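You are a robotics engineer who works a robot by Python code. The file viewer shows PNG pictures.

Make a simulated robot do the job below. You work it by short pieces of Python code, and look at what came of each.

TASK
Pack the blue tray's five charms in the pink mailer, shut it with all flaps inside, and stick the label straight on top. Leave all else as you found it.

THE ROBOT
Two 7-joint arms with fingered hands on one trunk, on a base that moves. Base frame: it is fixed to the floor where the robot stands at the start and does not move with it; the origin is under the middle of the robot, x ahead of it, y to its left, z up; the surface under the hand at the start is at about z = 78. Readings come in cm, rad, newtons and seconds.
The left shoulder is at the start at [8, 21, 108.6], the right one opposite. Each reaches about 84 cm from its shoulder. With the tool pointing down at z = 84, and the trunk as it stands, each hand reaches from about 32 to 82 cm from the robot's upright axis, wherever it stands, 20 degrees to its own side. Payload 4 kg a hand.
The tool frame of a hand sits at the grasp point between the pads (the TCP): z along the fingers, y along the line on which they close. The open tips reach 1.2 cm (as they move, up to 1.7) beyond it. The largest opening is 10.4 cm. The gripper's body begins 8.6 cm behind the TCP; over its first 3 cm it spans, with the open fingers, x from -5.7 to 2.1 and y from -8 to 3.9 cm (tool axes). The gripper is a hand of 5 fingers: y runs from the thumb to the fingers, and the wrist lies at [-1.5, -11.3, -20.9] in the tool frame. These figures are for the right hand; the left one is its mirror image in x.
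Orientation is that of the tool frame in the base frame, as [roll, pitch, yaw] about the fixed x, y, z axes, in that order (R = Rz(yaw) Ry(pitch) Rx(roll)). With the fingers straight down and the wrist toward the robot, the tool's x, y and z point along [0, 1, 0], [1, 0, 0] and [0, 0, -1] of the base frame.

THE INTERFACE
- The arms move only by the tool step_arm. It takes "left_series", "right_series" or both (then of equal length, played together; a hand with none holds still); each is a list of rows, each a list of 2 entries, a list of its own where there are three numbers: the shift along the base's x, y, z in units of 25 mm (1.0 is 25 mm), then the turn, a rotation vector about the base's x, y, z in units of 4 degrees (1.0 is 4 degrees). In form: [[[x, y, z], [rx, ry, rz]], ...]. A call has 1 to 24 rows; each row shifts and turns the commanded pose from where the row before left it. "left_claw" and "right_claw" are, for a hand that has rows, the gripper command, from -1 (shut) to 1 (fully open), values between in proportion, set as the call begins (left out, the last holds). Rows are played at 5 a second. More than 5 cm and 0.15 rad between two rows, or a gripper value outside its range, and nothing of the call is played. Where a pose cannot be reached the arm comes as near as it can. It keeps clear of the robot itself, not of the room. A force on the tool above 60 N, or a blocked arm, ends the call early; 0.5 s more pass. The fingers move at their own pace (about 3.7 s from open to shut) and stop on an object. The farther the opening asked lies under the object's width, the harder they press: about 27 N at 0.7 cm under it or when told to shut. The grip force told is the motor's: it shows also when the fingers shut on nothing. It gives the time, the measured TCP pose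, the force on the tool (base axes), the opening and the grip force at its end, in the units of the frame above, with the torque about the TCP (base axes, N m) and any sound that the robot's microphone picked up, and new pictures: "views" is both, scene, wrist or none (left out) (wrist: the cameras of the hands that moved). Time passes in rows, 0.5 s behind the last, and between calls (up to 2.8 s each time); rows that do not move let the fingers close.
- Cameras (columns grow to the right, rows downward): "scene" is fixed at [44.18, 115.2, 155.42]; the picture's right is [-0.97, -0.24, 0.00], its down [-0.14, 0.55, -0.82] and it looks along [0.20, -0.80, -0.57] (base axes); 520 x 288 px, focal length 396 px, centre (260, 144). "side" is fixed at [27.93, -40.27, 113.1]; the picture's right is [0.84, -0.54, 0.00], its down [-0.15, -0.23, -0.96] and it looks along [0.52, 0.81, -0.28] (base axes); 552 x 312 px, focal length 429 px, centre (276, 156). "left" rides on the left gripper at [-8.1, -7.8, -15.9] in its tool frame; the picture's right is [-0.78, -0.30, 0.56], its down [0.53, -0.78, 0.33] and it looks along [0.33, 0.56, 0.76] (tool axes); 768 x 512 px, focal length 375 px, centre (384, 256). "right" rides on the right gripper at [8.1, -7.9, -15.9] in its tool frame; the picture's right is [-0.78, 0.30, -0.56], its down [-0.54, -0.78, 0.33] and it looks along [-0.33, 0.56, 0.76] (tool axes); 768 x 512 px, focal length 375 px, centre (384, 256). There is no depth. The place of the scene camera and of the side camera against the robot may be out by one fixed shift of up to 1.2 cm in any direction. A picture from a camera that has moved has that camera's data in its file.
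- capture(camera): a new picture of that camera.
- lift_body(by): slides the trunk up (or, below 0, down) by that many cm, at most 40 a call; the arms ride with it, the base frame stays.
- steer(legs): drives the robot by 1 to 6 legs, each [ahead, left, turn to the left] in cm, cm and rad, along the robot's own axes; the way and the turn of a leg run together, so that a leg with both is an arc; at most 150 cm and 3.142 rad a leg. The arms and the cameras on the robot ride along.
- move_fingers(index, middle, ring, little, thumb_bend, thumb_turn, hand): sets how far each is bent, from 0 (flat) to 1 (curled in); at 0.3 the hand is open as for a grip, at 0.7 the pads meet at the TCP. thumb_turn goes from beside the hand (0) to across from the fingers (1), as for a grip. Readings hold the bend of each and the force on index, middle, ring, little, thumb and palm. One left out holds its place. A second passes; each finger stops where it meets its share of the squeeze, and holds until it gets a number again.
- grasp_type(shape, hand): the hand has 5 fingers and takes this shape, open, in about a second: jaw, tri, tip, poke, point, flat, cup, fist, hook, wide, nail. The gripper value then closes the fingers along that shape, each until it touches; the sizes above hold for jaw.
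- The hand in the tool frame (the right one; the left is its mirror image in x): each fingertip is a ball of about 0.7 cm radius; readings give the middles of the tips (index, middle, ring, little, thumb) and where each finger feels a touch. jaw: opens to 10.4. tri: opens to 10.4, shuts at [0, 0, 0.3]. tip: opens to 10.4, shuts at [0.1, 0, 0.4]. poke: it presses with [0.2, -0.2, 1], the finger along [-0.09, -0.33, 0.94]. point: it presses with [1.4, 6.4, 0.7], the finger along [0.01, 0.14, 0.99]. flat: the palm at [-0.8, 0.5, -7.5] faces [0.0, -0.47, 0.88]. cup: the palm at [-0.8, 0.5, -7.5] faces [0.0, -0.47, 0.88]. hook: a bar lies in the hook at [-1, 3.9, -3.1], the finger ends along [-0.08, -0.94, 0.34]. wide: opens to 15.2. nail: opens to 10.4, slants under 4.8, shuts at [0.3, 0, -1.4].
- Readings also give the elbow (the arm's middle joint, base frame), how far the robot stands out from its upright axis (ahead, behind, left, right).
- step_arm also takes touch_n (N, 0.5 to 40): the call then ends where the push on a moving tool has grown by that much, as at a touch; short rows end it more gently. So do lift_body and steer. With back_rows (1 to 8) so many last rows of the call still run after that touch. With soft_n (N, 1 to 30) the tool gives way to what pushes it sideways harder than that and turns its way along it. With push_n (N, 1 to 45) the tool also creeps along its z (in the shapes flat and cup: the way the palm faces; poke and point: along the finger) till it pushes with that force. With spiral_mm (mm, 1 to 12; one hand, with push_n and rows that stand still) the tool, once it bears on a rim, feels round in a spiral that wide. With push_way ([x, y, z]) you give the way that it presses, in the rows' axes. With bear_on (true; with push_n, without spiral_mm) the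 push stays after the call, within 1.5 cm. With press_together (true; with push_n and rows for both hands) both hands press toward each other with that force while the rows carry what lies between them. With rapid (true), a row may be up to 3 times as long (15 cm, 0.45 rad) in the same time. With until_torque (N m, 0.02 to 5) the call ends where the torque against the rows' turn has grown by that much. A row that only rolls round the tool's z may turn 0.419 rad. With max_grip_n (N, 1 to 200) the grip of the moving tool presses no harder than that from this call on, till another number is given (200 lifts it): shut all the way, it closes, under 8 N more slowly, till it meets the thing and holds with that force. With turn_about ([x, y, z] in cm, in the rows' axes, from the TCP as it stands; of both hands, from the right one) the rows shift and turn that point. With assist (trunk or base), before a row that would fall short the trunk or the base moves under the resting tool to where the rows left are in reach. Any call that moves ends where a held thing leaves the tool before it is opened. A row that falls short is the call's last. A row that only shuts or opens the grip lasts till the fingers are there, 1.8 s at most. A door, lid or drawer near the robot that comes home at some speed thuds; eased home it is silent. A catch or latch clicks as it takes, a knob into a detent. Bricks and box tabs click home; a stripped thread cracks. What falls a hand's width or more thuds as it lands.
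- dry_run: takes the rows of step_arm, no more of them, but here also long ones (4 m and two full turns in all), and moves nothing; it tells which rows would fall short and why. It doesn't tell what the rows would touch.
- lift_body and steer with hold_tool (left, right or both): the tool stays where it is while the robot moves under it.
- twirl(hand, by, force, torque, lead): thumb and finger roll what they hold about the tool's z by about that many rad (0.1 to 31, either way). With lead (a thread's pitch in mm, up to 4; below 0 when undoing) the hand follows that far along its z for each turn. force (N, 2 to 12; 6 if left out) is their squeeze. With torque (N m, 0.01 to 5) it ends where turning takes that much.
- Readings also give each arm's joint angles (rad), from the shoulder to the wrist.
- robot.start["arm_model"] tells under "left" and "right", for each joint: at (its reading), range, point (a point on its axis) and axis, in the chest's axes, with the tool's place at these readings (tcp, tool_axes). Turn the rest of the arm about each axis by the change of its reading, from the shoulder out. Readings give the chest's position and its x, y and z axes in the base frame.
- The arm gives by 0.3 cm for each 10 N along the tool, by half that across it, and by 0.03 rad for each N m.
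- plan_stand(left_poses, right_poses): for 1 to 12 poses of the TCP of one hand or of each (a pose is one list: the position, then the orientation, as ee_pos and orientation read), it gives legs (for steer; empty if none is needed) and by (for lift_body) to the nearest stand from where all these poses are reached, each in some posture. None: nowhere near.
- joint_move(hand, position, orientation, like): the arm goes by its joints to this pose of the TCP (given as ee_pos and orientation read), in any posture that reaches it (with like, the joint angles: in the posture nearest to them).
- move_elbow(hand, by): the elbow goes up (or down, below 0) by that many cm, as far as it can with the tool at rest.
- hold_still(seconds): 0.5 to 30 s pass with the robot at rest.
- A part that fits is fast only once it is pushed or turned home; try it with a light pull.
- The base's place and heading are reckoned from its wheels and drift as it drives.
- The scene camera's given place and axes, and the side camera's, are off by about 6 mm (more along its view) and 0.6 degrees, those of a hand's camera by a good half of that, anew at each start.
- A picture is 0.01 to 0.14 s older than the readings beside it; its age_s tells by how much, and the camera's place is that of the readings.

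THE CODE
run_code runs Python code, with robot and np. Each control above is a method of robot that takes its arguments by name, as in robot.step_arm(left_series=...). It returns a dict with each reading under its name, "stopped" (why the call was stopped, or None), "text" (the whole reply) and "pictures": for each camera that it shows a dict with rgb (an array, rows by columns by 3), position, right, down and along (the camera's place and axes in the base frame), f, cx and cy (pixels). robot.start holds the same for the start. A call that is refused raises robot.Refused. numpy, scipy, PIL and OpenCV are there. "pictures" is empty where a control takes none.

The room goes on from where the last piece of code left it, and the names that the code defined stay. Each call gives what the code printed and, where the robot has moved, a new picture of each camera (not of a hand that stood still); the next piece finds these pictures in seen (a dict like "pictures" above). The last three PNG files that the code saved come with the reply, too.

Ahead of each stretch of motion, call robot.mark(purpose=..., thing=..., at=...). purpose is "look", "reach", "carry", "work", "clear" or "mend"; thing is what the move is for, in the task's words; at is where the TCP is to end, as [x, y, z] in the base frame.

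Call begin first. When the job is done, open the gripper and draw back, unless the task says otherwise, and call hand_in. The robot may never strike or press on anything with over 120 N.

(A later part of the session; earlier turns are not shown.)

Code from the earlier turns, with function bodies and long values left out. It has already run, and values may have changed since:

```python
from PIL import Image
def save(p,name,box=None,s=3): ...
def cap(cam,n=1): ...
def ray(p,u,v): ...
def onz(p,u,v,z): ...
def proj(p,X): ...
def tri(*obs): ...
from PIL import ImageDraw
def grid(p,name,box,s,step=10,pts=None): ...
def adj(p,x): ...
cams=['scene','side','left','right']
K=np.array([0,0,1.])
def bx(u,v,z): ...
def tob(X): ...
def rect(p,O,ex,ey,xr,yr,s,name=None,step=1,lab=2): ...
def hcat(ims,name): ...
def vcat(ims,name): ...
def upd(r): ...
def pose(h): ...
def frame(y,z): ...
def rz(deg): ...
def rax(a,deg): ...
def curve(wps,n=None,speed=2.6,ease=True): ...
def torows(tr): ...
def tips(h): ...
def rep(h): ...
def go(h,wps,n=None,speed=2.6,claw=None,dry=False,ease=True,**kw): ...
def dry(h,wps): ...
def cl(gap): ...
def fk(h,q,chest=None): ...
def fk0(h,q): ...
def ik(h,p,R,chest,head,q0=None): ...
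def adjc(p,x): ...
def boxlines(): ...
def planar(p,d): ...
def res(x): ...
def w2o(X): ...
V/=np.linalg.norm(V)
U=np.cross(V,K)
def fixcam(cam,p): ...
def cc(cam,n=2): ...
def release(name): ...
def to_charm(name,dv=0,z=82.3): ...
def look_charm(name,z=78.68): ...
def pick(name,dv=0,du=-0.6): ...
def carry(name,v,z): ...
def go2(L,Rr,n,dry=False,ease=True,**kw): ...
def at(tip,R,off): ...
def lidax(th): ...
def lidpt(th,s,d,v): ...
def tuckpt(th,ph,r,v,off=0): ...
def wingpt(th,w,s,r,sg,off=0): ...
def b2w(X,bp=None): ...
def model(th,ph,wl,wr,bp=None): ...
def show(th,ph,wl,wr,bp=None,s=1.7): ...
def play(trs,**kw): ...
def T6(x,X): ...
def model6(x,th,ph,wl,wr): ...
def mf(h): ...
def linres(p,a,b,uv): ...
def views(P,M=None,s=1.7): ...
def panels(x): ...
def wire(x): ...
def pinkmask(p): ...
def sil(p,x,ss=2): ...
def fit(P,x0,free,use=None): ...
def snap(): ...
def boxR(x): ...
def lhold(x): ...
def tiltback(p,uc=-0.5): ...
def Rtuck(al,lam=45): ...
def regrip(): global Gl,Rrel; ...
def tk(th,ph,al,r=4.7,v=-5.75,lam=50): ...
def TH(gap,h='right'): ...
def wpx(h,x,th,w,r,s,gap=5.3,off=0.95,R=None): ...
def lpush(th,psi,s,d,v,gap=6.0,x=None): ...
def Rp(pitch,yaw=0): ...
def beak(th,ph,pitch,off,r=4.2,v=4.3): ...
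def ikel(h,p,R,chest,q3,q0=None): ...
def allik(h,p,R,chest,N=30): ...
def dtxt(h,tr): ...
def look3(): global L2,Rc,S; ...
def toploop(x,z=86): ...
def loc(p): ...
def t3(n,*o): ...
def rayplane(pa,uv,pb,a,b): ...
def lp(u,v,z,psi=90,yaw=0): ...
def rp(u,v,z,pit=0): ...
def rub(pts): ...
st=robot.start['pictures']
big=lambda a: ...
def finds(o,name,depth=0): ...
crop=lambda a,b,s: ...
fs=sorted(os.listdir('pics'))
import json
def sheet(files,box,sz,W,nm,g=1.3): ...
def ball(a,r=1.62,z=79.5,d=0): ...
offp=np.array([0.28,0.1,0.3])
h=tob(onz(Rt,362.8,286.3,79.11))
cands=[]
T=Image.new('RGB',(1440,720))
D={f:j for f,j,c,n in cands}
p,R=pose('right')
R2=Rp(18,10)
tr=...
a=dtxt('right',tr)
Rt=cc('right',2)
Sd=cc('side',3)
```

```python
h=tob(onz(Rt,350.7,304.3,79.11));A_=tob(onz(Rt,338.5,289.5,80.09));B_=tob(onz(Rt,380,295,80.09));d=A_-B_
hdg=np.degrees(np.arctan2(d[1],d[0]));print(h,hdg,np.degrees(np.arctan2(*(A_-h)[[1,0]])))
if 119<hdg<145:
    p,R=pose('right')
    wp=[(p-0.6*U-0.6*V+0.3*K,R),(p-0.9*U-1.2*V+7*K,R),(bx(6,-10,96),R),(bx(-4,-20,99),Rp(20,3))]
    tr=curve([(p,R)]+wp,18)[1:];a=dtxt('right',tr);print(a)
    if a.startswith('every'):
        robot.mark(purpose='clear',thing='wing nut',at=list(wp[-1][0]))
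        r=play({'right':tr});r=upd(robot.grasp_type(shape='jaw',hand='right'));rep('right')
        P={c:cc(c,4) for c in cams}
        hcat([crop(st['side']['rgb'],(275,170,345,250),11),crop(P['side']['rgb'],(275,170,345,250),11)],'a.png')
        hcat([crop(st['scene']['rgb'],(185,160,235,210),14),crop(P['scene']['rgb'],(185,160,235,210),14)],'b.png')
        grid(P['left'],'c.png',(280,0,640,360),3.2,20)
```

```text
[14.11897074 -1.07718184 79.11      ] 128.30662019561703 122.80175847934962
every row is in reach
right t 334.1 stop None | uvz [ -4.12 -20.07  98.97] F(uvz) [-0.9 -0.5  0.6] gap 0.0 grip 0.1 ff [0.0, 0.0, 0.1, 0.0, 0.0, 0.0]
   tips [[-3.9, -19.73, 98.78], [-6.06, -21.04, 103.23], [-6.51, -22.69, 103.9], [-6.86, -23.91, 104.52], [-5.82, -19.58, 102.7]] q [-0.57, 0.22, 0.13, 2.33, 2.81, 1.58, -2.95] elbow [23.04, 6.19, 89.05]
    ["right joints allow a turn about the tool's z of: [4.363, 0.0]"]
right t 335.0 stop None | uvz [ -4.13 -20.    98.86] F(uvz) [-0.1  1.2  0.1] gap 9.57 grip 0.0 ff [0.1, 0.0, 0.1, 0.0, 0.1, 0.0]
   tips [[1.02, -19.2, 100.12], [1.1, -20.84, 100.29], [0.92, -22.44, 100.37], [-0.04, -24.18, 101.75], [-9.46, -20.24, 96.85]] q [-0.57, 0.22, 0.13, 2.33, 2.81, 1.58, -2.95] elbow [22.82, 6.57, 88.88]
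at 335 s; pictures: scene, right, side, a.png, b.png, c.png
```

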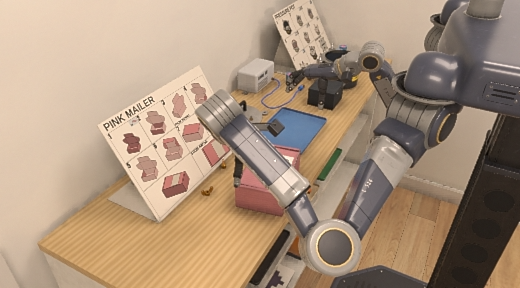

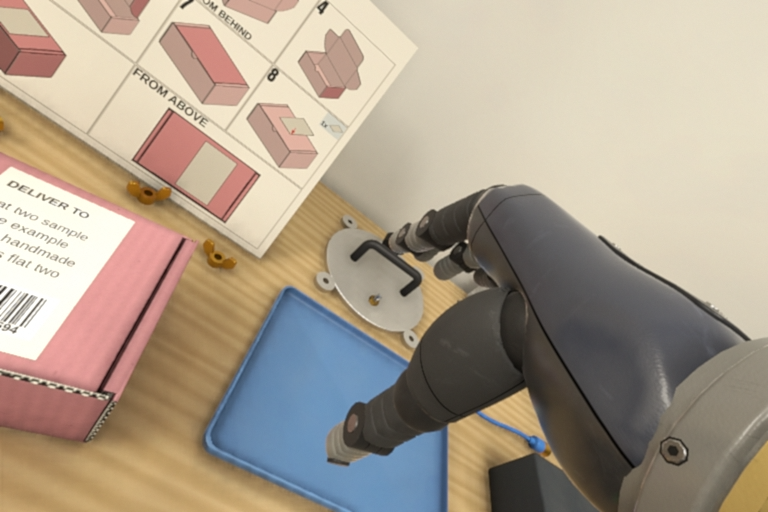

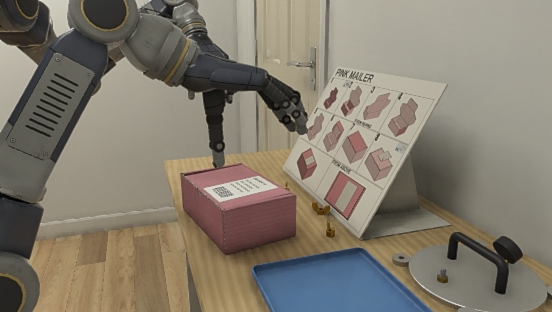

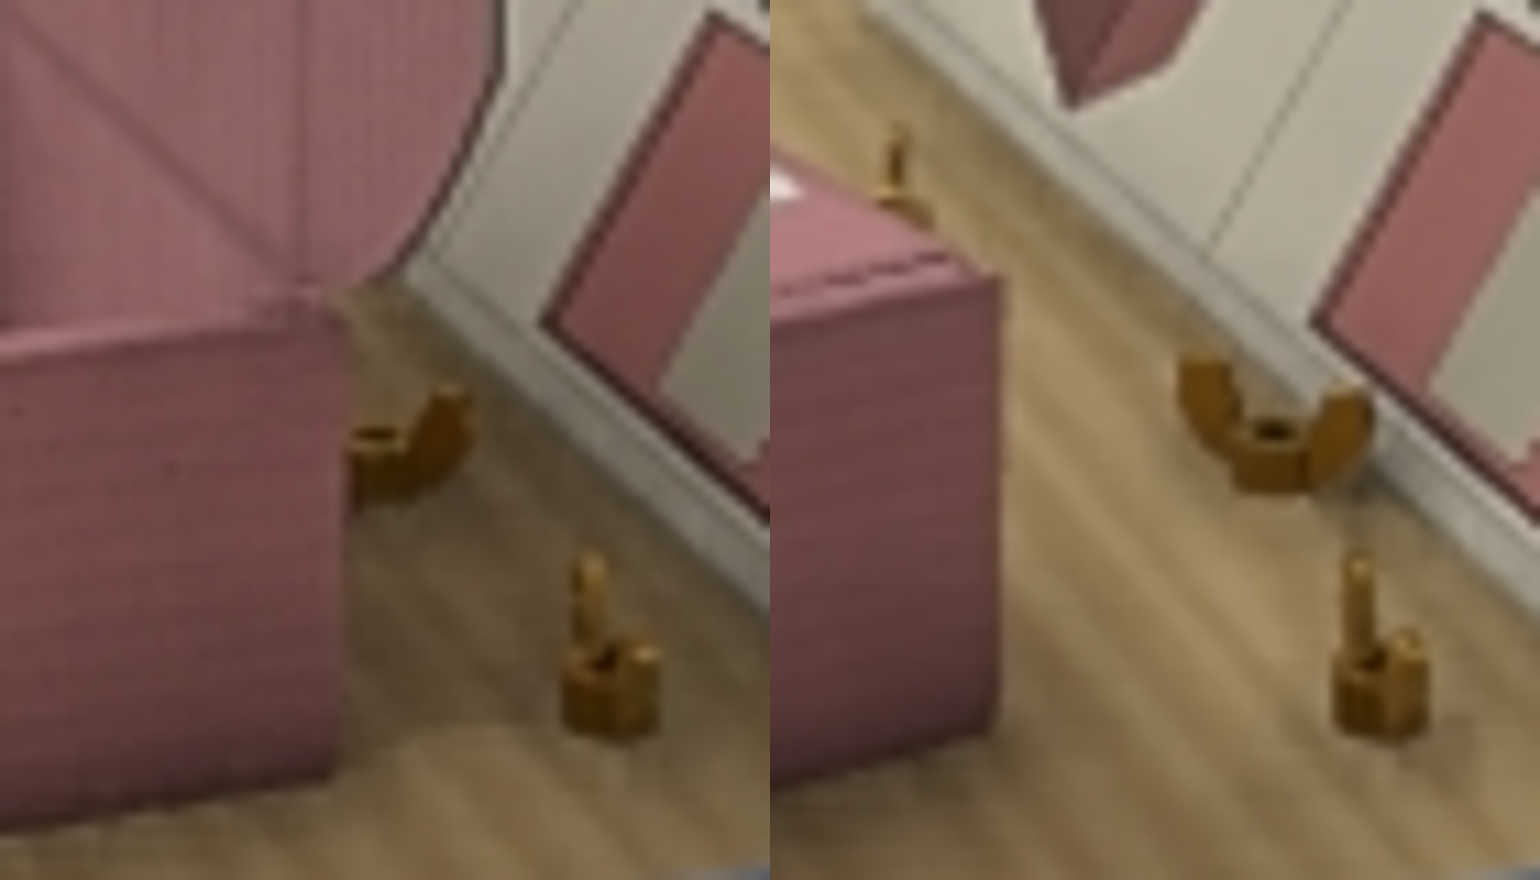

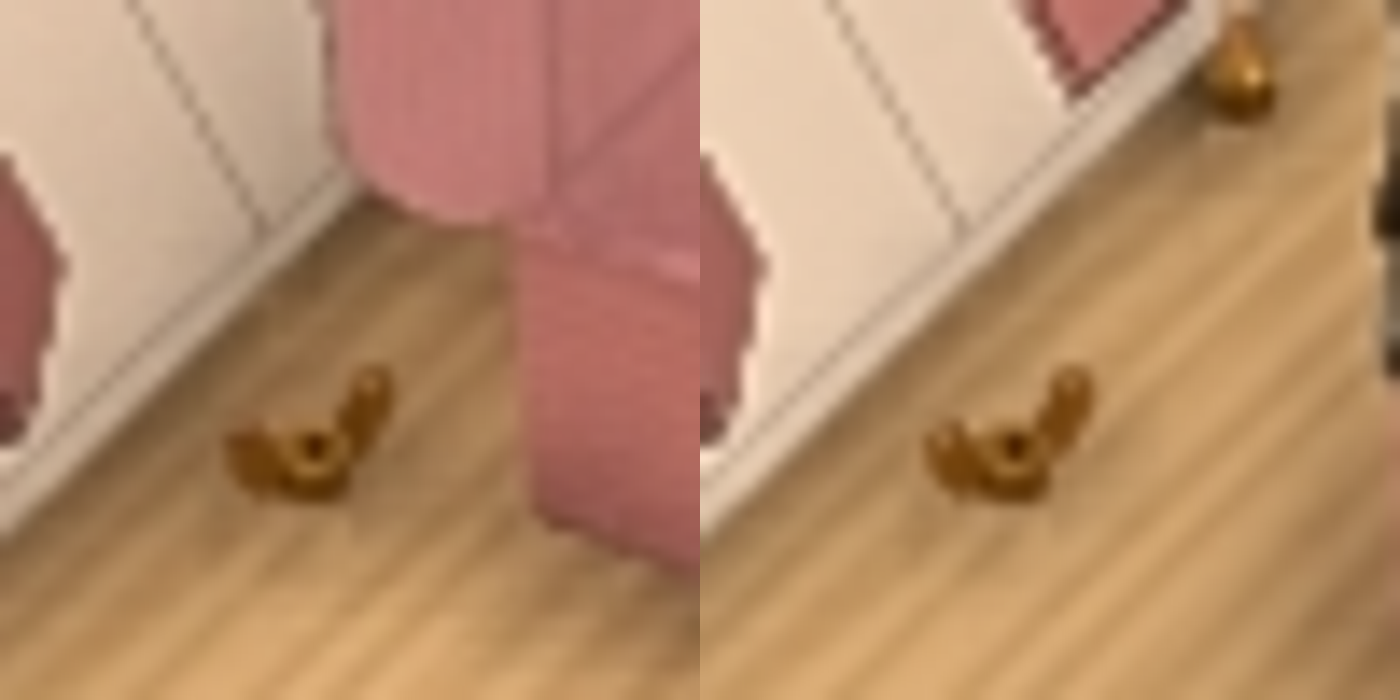

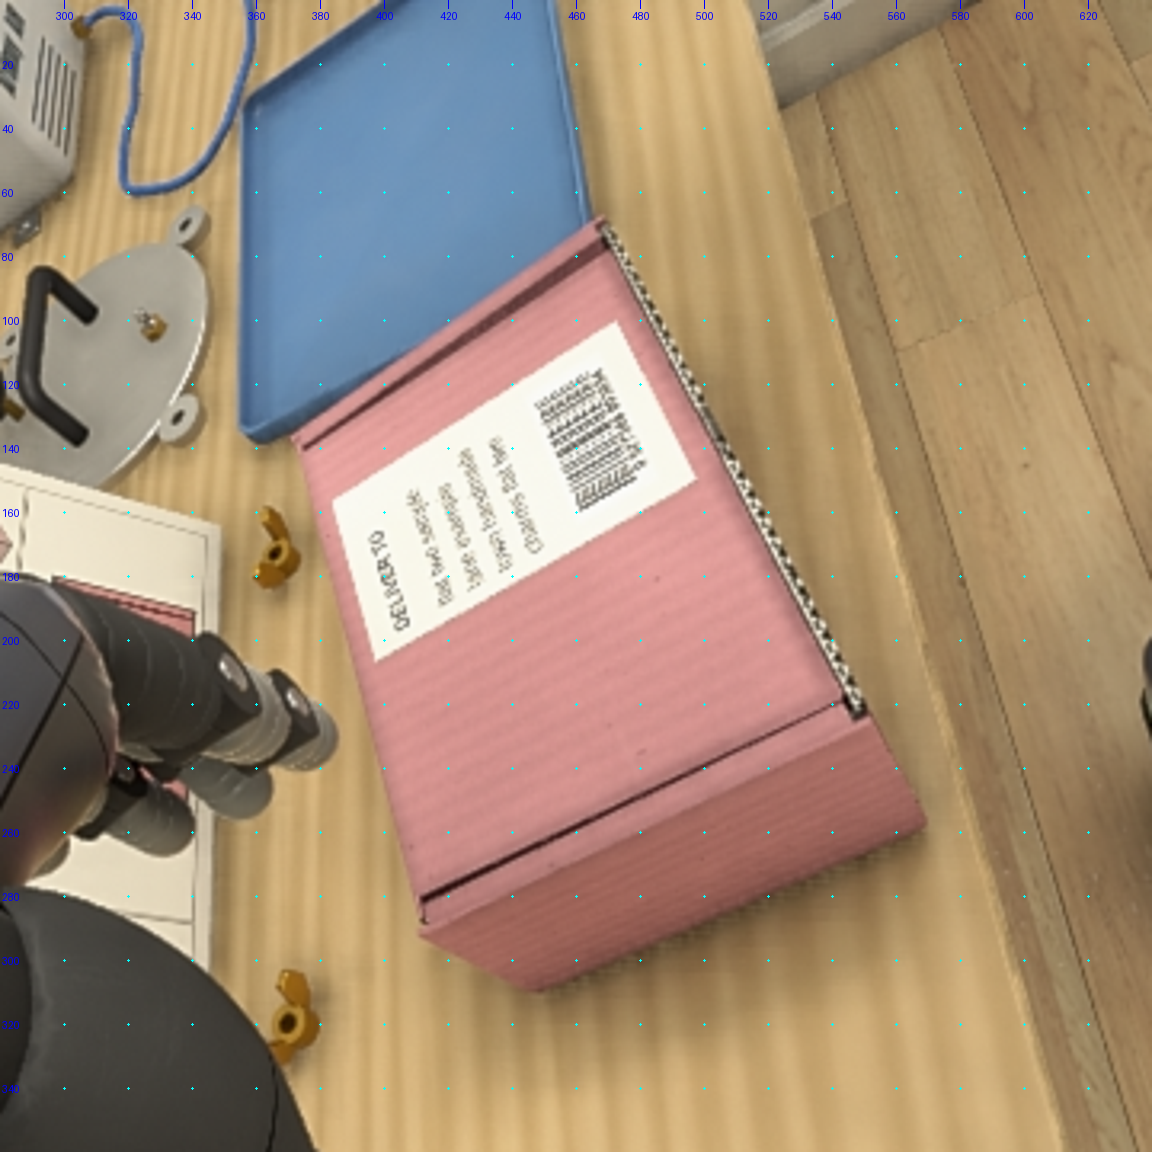

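Request:
hand_in()

```text
Handed in.
```

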